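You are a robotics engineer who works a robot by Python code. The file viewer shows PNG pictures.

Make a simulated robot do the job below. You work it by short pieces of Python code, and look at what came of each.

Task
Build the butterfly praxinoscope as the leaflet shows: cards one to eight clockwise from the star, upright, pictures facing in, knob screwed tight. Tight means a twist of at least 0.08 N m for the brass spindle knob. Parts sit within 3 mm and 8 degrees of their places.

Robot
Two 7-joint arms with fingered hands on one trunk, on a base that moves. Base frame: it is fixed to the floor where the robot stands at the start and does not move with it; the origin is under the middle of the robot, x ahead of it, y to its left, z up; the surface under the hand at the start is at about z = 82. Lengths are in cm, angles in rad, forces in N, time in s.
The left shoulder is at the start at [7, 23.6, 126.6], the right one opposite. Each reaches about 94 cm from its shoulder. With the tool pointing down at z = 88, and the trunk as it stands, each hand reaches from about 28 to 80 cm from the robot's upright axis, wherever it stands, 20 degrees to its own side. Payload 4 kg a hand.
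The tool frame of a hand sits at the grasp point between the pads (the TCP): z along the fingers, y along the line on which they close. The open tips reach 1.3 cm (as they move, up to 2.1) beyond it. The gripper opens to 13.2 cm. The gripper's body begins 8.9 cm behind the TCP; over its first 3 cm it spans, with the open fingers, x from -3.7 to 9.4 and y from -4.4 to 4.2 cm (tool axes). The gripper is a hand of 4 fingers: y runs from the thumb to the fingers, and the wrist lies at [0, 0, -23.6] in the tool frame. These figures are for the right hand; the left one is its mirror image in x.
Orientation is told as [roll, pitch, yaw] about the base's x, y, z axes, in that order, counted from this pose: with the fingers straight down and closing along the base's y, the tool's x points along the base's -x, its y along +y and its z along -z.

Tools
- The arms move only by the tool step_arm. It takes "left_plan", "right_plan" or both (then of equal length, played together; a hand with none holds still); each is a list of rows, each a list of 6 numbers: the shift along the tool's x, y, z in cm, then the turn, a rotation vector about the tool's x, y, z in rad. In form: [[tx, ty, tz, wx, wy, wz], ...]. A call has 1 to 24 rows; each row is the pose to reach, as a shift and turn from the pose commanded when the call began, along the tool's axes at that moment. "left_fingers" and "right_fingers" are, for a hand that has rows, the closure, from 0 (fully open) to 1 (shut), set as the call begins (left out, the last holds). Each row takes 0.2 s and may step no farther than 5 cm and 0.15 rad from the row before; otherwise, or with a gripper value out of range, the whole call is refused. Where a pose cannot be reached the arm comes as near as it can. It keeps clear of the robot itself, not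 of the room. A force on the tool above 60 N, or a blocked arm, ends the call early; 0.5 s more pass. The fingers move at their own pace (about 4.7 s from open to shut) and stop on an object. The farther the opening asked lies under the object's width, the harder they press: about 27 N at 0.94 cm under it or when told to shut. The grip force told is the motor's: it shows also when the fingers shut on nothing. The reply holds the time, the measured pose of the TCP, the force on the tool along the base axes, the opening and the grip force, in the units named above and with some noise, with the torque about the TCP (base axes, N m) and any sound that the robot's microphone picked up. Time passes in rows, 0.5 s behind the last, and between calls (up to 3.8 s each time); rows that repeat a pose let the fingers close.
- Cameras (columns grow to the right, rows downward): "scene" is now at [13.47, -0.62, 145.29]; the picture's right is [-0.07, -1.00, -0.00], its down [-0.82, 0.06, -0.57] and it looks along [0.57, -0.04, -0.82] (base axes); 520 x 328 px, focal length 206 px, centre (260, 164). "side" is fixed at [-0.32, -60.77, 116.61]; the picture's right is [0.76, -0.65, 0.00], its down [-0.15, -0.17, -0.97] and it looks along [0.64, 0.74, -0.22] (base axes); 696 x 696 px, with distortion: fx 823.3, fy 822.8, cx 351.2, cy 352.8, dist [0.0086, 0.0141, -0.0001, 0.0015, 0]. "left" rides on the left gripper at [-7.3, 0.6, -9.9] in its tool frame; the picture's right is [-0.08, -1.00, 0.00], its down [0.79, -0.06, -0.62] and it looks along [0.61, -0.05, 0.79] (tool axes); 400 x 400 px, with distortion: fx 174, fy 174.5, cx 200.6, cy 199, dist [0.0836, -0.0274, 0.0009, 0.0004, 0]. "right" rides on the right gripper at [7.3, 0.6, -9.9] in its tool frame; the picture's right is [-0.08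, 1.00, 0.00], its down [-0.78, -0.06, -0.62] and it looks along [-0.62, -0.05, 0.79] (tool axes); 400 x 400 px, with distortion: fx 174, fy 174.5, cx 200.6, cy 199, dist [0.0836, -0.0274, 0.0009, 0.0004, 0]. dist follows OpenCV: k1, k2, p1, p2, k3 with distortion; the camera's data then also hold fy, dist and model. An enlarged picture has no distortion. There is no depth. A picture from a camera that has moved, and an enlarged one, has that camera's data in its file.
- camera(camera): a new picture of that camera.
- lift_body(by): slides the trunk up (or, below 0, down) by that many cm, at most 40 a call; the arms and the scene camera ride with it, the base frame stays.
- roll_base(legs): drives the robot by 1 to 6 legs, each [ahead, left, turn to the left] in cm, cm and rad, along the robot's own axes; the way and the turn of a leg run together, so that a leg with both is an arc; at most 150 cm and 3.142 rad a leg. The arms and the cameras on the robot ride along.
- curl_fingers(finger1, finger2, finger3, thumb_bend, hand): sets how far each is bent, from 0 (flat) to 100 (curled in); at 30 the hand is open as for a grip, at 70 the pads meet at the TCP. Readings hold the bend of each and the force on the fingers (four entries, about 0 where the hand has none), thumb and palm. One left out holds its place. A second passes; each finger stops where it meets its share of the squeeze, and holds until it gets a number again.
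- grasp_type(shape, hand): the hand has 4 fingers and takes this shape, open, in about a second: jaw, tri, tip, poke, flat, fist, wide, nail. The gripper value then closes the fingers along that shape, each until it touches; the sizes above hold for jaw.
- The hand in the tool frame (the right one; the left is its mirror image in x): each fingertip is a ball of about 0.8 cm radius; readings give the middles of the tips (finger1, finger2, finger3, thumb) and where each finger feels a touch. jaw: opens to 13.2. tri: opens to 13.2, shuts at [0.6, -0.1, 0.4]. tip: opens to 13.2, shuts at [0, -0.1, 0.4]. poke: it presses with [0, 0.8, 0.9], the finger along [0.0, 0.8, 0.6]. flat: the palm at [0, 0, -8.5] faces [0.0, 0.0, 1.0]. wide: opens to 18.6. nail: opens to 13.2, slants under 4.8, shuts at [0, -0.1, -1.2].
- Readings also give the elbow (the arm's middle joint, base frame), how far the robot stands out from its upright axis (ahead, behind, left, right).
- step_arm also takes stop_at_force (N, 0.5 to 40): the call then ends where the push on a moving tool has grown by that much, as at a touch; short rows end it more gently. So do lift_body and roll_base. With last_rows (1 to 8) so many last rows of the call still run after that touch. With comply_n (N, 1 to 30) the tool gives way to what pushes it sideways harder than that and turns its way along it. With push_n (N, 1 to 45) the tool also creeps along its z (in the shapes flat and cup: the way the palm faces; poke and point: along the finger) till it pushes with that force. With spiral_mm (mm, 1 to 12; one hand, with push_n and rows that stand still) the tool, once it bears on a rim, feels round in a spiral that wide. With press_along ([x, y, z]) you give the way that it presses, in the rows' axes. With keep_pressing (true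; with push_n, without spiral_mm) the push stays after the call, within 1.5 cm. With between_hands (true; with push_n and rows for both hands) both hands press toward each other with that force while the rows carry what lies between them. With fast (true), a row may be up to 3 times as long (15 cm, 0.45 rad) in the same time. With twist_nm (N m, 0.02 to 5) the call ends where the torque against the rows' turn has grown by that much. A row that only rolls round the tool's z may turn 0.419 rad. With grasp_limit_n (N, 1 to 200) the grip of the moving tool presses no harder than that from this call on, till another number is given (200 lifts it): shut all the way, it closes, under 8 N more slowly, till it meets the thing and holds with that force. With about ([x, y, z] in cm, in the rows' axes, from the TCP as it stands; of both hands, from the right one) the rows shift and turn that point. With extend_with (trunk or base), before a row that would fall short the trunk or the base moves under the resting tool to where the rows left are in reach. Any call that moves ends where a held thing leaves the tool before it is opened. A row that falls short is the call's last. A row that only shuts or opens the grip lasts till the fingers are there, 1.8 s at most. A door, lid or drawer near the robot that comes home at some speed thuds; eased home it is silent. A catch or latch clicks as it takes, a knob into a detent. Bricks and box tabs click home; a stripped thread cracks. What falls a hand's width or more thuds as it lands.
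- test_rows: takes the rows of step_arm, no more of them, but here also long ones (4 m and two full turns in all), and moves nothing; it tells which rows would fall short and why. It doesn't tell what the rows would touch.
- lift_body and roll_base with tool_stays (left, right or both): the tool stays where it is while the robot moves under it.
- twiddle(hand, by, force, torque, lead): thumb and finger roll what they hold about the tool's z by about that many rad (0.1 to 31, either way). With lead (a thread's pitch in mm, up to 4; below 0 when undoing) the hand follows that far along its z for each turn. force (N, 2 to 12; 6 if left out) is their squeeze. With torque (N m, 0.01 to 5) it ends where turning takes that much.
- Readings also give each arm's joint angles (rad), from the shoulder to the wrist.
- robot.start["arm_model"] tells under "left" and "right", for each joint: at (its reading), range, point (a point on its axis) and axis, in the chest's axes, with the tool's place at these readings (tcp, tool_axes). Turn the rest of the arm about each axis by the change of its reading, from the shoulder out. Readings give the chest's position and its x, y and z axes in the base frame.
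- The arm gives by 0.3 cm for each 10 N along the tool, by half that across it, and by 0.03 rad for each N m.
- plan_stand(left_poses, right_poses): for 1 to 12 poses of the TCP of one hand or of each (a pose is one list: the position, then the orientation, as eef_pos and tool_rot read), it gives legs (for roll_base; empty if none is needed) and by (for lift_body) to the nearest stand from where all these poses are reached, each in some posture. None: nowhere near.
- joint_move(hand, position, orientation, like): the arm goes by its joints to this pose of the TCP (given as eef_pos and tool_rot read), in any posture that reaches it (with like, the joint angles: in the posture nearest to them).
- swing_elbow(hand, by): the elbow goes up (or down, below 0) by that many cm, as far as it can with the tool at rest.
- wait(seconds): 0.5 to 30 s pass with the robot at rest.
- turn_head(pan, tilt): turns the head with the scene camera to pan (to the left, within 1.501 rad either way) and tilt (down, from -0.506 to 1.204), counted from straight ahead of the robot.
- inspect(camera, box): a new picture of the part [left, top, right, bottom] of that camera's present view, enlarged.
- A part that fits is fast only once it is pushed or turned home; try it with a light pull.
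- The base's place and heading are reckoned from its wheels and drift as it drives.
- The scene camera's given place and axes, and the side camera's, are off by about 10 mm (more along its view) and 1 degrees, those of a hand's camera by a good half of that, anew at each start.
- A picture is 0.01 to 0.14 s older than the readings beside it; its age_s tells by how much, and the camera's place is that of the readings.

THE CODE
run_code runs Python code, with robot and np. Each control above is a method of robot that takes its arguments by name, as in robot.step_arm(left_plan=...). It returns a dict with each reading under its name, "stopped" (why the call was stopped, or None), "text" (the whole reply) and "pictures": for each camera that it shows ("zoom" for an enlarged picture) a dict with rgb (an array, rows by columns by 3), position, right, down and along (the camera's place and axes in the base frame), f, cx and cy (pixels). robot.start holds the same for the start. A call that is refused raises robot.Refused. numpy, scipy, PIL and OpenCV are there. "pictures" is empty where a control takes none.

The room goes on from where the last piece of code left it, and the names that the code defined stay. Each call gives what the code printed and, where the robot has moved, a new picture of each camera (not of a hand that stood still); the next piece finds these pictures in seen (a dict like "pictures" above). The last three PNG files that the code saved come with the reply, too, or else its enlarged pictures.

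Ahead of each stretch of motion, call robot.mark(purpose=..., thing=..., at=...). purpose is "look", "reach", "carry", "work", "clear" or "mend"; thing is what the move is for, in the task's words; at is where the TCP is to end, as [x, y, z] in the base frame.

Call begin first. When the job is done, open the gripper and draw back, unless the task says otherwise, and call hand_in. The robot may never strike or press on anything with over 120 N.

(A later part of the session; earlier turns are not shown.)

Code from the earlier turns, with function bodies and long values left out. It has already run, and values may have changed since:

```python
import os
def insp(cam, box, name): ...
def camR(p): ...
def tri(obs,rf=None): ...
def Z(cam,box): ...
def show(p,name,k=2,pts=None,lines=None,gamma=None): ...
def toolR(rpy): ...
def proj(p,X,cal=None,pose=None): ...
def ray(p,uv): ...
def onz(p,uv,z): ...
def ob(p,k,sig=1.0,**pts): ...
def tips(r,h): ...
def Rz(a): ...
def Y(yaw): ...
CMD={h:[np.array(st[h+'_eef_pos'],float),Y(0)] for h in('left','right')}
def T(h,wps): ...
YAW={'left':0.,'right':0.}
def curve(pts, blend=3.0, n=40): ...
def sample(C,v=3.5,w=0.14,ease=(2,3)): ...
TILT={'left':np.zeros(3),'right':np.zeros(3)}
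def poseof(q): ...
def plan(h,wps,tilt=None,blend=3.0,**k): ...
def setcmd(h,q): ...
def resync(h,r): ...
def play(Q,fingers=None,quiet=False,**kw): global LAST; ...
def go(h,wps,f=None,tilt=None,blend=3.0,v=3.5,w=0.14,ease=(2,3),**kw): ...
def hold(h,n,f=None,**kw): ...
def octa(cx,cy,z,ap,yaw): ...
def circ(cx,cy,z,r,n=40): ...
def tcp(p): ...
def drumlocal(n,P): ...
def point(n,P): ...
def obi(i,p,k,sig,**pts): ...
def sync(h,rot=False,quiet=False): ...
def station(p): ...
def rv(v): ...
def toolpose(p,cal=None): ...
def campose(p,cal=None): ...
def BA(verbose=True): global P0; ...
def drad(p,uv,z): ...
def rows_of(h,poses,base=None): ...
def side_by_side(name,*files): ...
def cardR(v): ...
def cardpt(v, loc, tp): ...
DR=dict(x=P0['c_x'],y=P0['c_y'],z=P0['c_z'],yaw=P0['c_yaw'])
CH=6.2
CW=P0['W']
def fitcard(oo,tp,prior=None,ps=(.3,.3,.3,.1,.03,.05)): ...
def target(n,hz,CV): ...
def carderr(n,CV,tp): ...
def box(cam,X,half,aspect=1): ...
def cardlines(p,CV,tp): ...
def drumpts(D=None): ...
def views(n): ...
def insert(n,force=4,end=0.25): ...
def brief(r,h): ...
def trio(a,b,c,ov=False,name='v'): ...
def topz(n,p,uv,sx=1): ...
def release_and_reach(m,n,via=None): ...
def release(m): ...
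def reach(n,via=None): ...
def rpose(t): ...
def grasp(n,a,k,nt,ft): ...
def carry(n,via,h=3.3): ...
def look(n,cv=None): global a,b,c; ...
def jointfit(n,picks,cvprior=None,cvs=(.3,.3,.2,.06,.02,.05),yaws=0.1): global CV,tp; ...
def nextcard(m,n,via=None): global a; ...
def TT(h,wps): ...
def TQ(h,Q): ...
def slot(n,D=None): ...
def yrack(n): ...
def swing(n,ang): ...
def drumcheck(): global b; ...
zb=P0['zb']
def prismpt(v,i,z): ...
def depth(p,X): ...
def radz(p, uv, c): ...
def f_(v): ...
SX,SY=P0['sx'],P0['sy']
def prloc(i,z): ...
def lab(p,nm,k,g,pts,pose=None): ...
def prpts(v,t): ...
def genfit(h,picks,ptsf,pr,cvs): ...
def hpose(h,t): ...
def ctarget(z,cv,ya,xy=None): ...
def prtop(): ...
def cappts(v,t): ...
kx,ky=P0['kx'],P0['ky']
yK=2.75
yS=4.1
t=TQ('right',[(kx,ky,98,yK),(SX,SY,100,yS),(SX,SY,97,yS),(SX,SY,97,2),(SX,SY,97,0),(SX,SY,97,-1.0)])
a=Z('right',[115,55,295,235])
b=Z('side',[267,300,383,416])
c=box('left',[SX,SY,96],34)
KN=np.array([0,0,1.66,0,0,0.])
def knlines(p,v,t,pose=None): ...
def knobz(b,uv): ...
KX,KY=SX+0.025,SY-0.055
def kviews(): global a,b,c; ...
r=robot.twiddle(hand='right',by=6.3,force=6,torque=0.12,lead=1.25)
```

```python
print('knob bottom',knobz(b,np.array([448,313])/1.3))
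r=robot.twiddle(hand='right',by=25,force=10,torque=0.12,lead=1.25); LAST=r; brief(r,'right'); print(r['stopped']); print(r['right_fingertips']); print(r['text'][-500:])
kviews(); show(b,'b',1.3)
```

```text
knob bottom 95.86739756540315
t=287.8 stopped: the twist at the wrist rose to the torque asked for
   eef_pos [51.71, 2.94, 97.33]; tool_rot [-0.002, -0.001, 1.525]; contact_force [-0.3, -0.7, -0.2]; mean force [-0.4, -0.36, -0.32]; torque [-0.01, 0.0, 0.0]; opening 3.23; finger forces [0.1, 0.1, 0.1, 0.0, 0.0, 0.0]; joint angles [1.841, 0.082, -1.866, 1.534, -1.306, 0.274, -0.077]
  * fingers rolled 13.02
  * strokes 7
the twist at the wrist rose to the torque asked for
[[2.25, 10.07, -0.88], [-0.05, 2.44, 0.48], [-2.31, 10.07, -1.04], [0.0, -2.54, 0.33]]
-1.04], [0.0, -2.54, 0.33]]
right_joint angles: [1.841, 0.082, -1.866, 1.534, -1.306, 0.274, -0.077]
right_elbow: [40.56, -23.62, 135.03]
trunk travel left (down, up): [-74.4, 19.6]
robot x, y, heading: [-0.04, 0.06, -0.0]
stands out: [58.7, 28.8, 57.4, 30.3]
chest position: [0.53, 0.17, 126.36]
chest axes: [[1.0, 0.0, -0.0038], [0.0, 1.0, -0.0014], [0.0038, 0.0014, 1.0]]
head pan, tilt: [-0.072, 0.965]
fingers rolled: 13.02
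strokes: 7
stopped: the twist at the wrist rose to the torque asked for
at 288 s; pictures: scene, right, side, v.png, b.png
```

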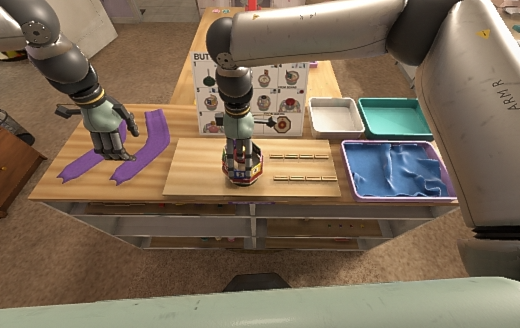

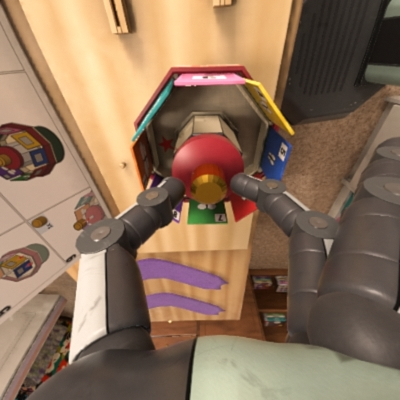

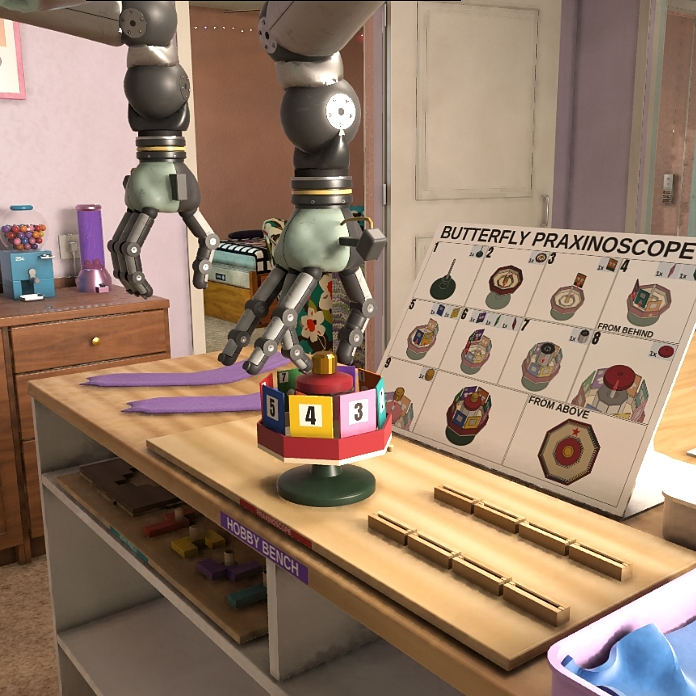

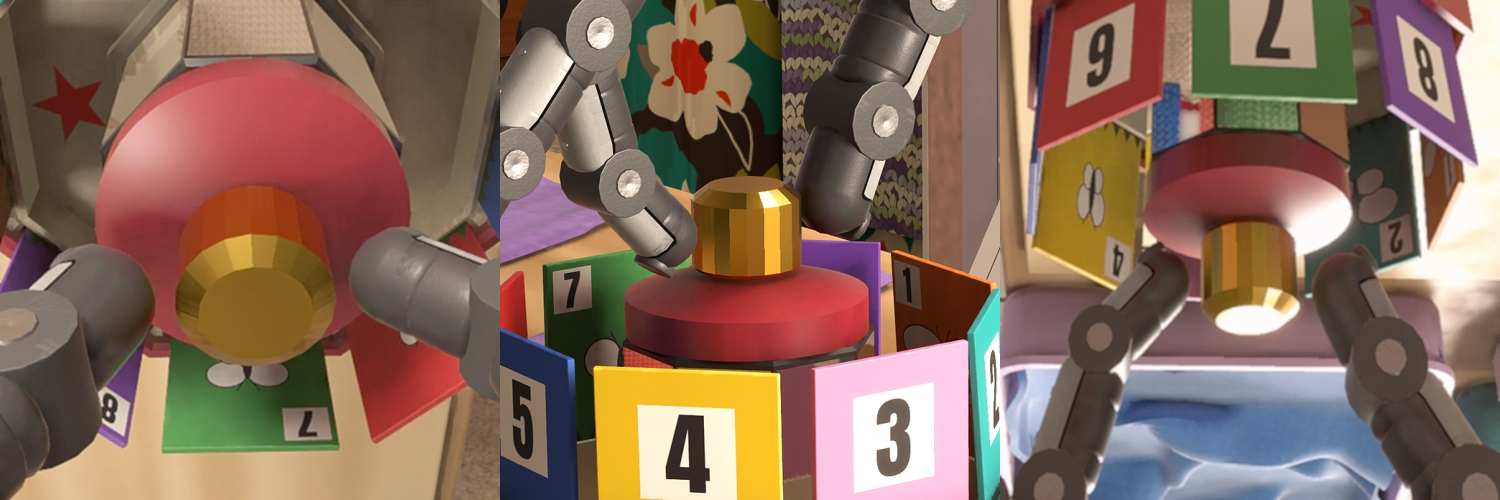

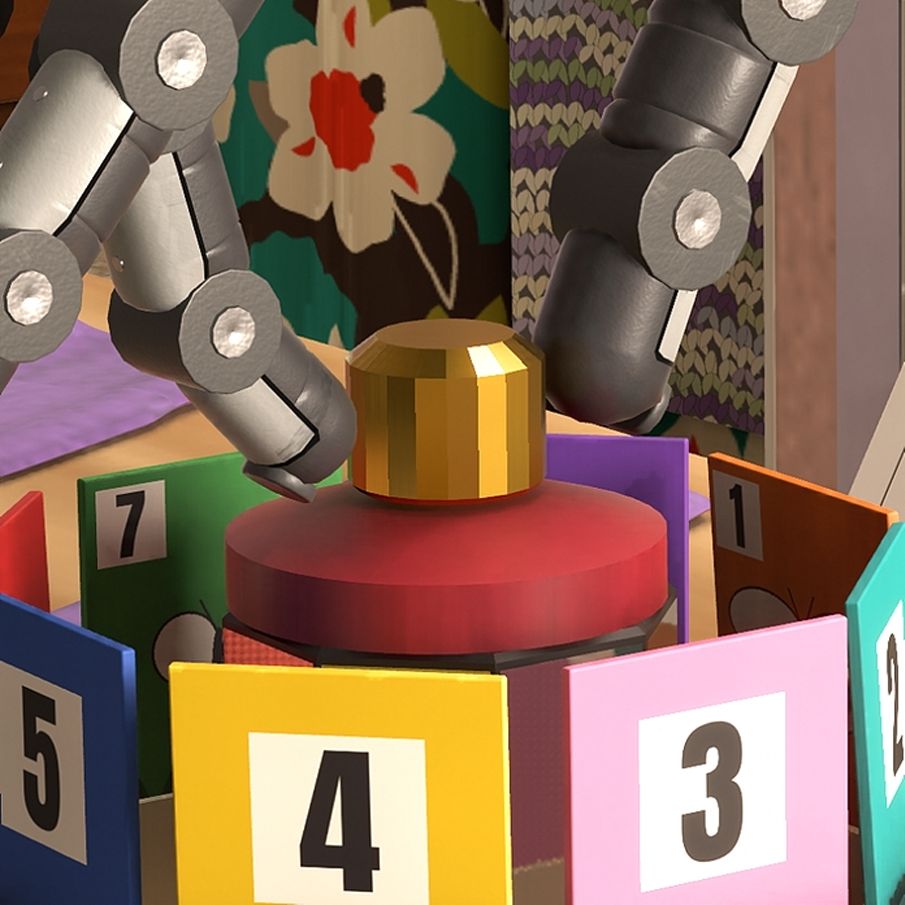

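```python
print('knob bottom',knobz(b,np.array([445,334.5])/1.3)); b_before=b
YAW['right']=1.525; TILT['right']=np.zeros(3); resync('right',LAST); p=CMD['right'][0].copy(); y0=YAW['right']
robot.mark(purpose='work',thing='brass spindle knob',at=[float(v) for v in p])
r=hold('right',1,f=0.89,grasp_limit_n=12); print(r.get('right_touch'))
assert r['right_finger forces'][4]>7
r=play({'right':np.array([np.r_[p,y0-0.025*(i+1),0,0,0] for i in range(16)])},twist_nm=0.11); print(r['stopped'],r.get('right_touch'),r['right_fingertips'])
kviews()
```

```text
knob bottom 95.58139756540315
right rows 1 cmd [51.71  2.94 97.33] 1.525
t=289.3 stopped: 
   eef_pos [51.69, 2.93, 97.29]; tool_rot [-0.002, -0.001, 1.527]; contact_force [-1.5, 0.8, 0.5]; mean force [-0.37, 0.08, 0.0]; torque [-0.02, -0.01, 0.0]; opening 2.13; finger forces [0.1, 11.6, 0.0, 0.1, 10.4, 0.0]; joint angles [1.841, 0.082, -1.866, 1.536, -1.306, 0.274, -0.077]
[None, [-0.09, 1.24, 0.38], None, [-0.08, -1.22, 0.29]]
right rows 16 cmd [51.68  2.95 97.31] 1.457
t=290.7 stopped: stopped in row 4 (right hand): the torque grew by the amount asked; the commanded pose is now the measured one
   eef_pos [51.68, 2.95, 97.31]; tool_rot [0.001, -0.001, 1.457]; contact_force [-0.3, -0.3, 0.3]; torque [0.01, 0.0, 0.12]; opening 2.07; finger forces [0.0, 11.6, 0.0, 0.0, 11.2, 0.0]; joint angles [1.908, 0.063, -1.957, 1.553, -1.21, 0.34, 0.03]
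stopped in row 4 (right hand): the torque grew by the amount asked; the commanded pose is now the measured one [None, [-0.17, 1.37, 0.44], None, [0.08, -1.28, 0.32]] [[2.25, 7.85, 0.4], [0.01, 1.81, 0.56], [-2.33, 7.9, 0.27], [0.0, -1.95, 0.34]]
at 291 s; pictures: scene, right, side, v.png
```

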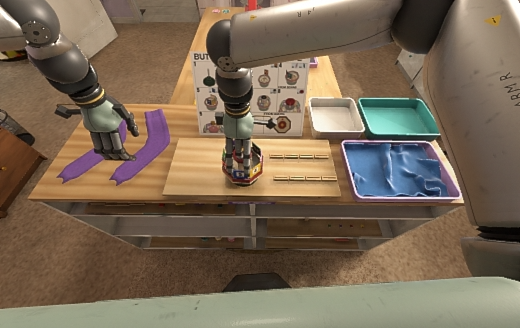

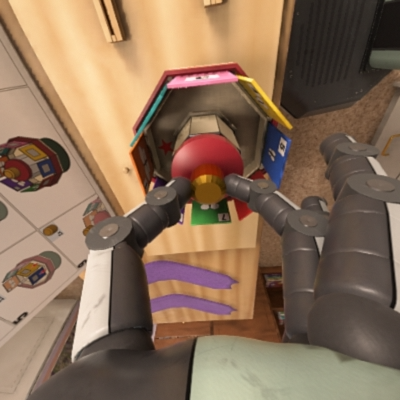

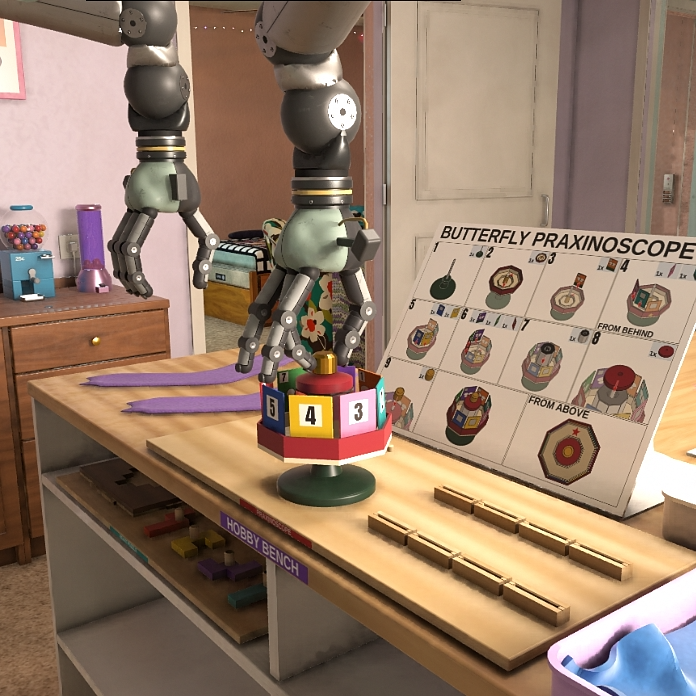

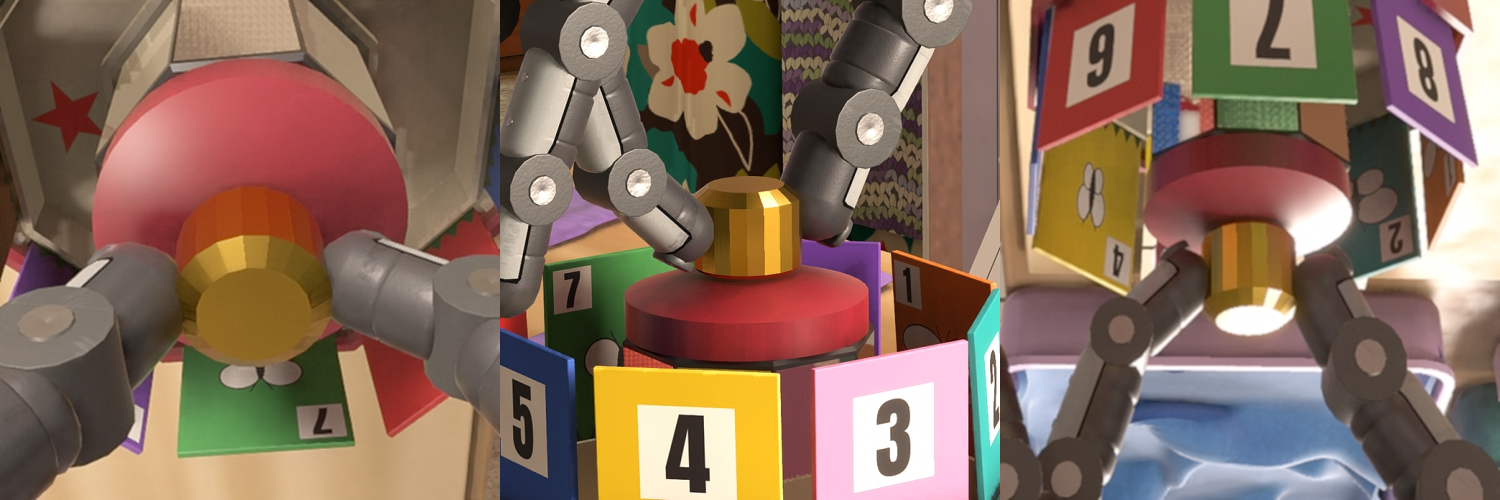

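```python
robot.mark(purpose='clear',thing='brass spindle knob',at=[47,-20,110])
r=hold('right',1,f=0.7,quiet=True); print(r['right_opening'],r['right_finger forces']); assert max(r['right_finger forces'])<0.6
p=CMD['right'][0].copy()
r=go('right',[(p[0],p[1],104,YAW['right']),(47,-20,110,YAW['right'])],f=0.0,blend=3,v=3,ease=(3,3))
b=Z('side',[245,340,415,510]); c=Z('scene',[200,135,287,190]); a=box('right',[SX,SY,92],45); d=box('left',[SX,SY,92],48)
D=dict(DR,x=SX-0.07,y=SY-0.02,yaw=DR['yaw']+0.012)
tops=[]
for n in range(1,9):
    X,Yy,ya=slot(n,D); tops+=[np.array([X,Yy,D['z']+0.47+CH])+Y(ya)@[s*CW/2,0,0] for s in(1,-1)]
show(b,'b',1.3,pts=proj(b,tops)); show(c,'c',1.8); show(a,'a',1.5,gamma=.7); show(d,'d',1.5,gamma=.7); side_by_side('a','a','d'); os.remove('d.png')
```

```text
3.85 [0.0, 0.0, 0.0, 0.0, 0.0, 0.1]
right rows 14 cmd [ 47. -20. 110.] 1.457
t=296.4 stopped: 
   eef_pos [47.04, -20.18, 109.93]; tool_rot [0.001, -0.002, 1.455]; contact_force [0.2, -0.3, -0.2]; torque [0.02, -0.04, -0.03]; opening 13.19; finger forces [0.0, 0.0, 0.0, 0.0, 0.0, 0.1]; joint angles [2.381, 0.656, -2.15, 2.037, -1.253, 0.534, -0.173]
at 296 s; pictures: scene, right, side, b.png, c.png, a.png
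```

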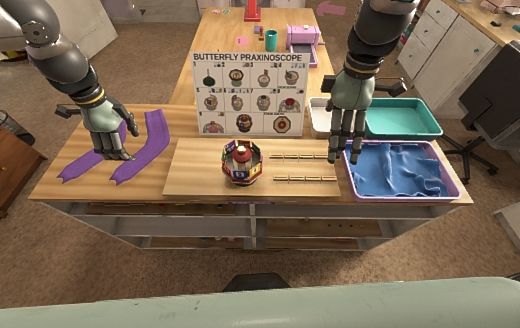

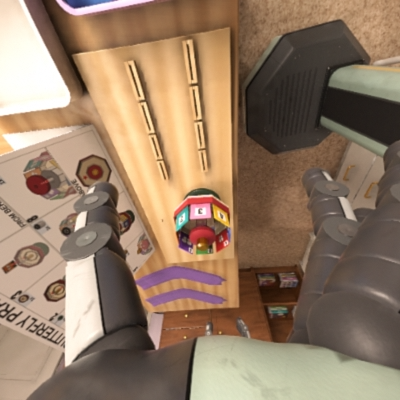

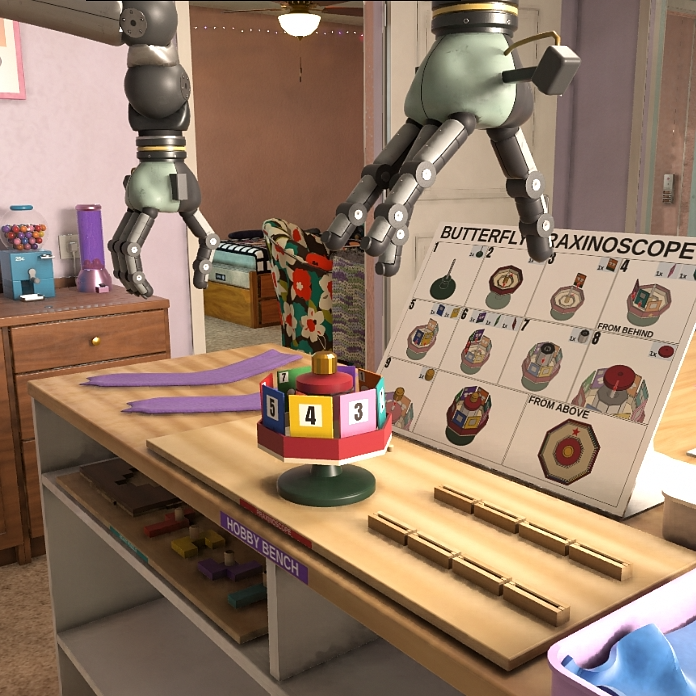

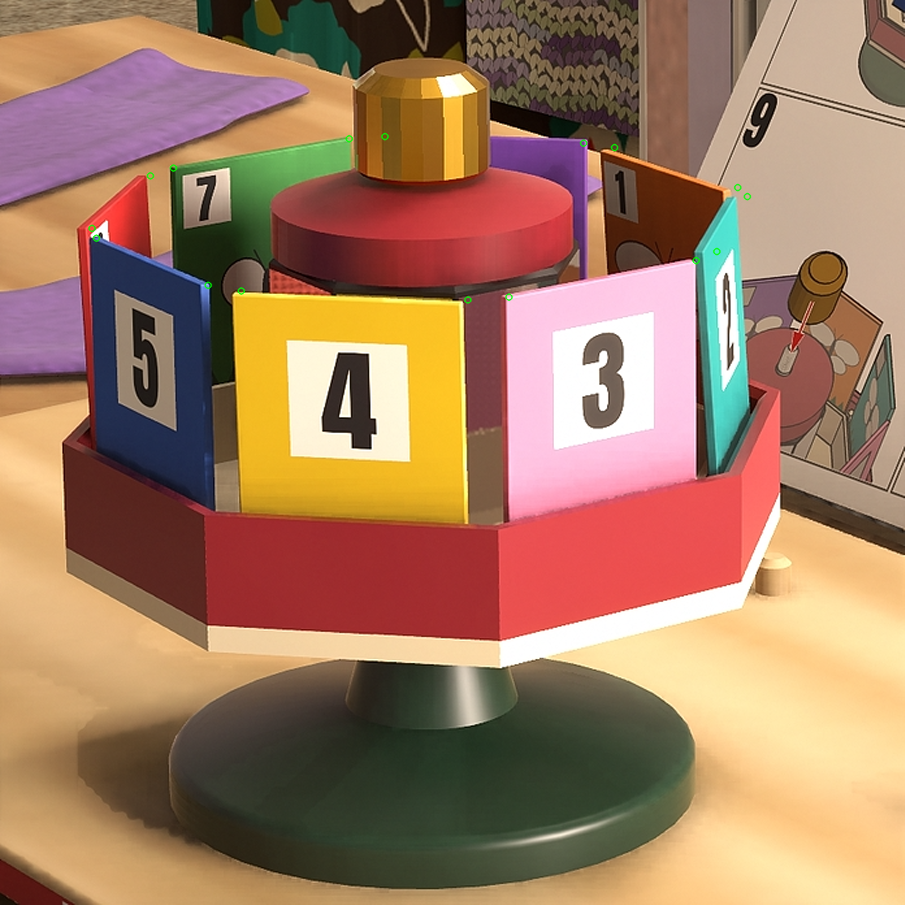

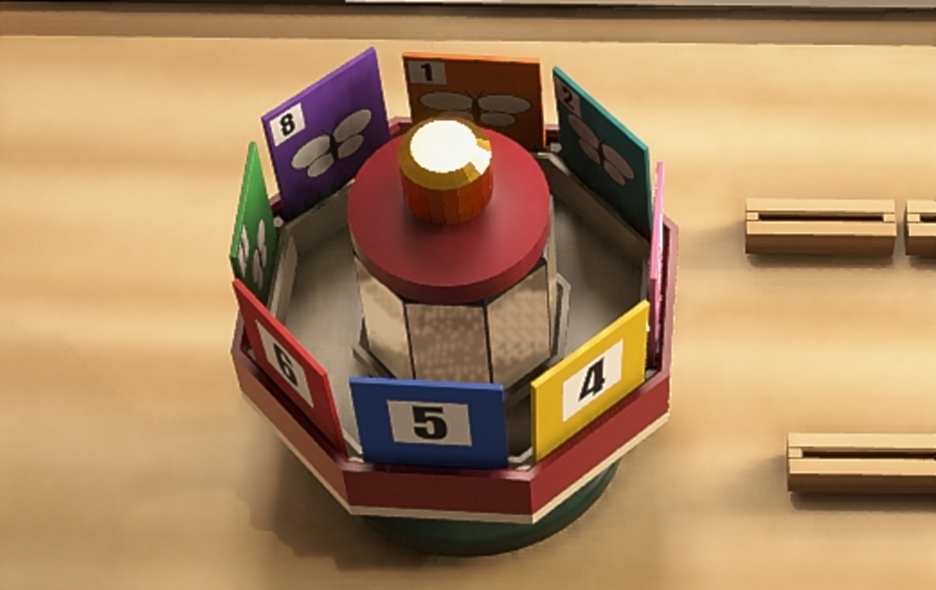

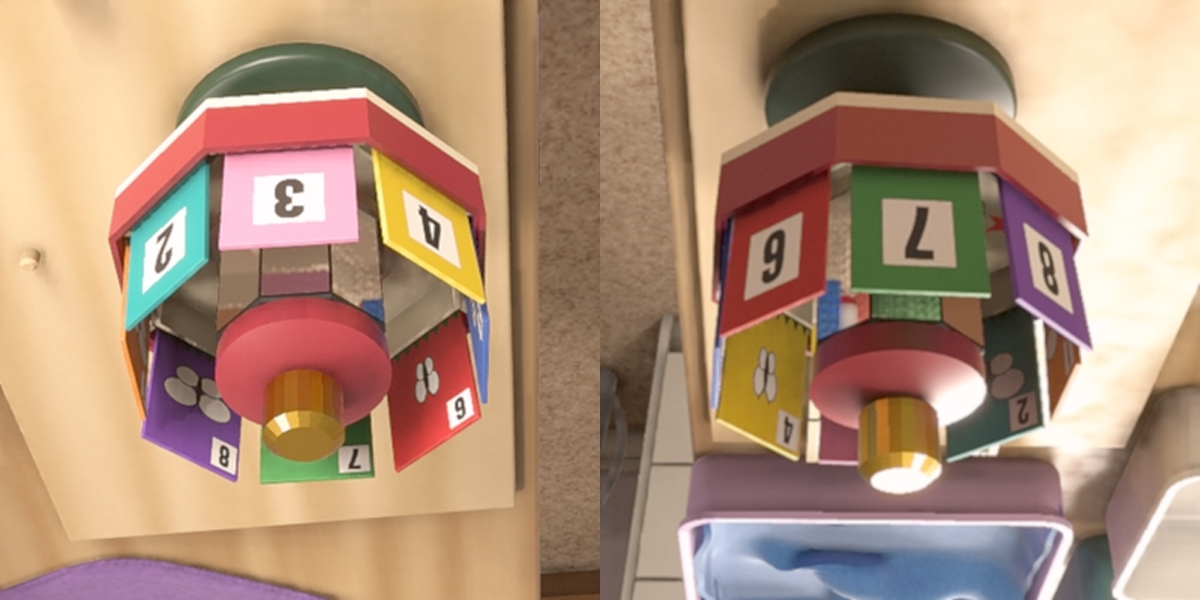

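Request:
hand_in()

```text
Handed in.
```

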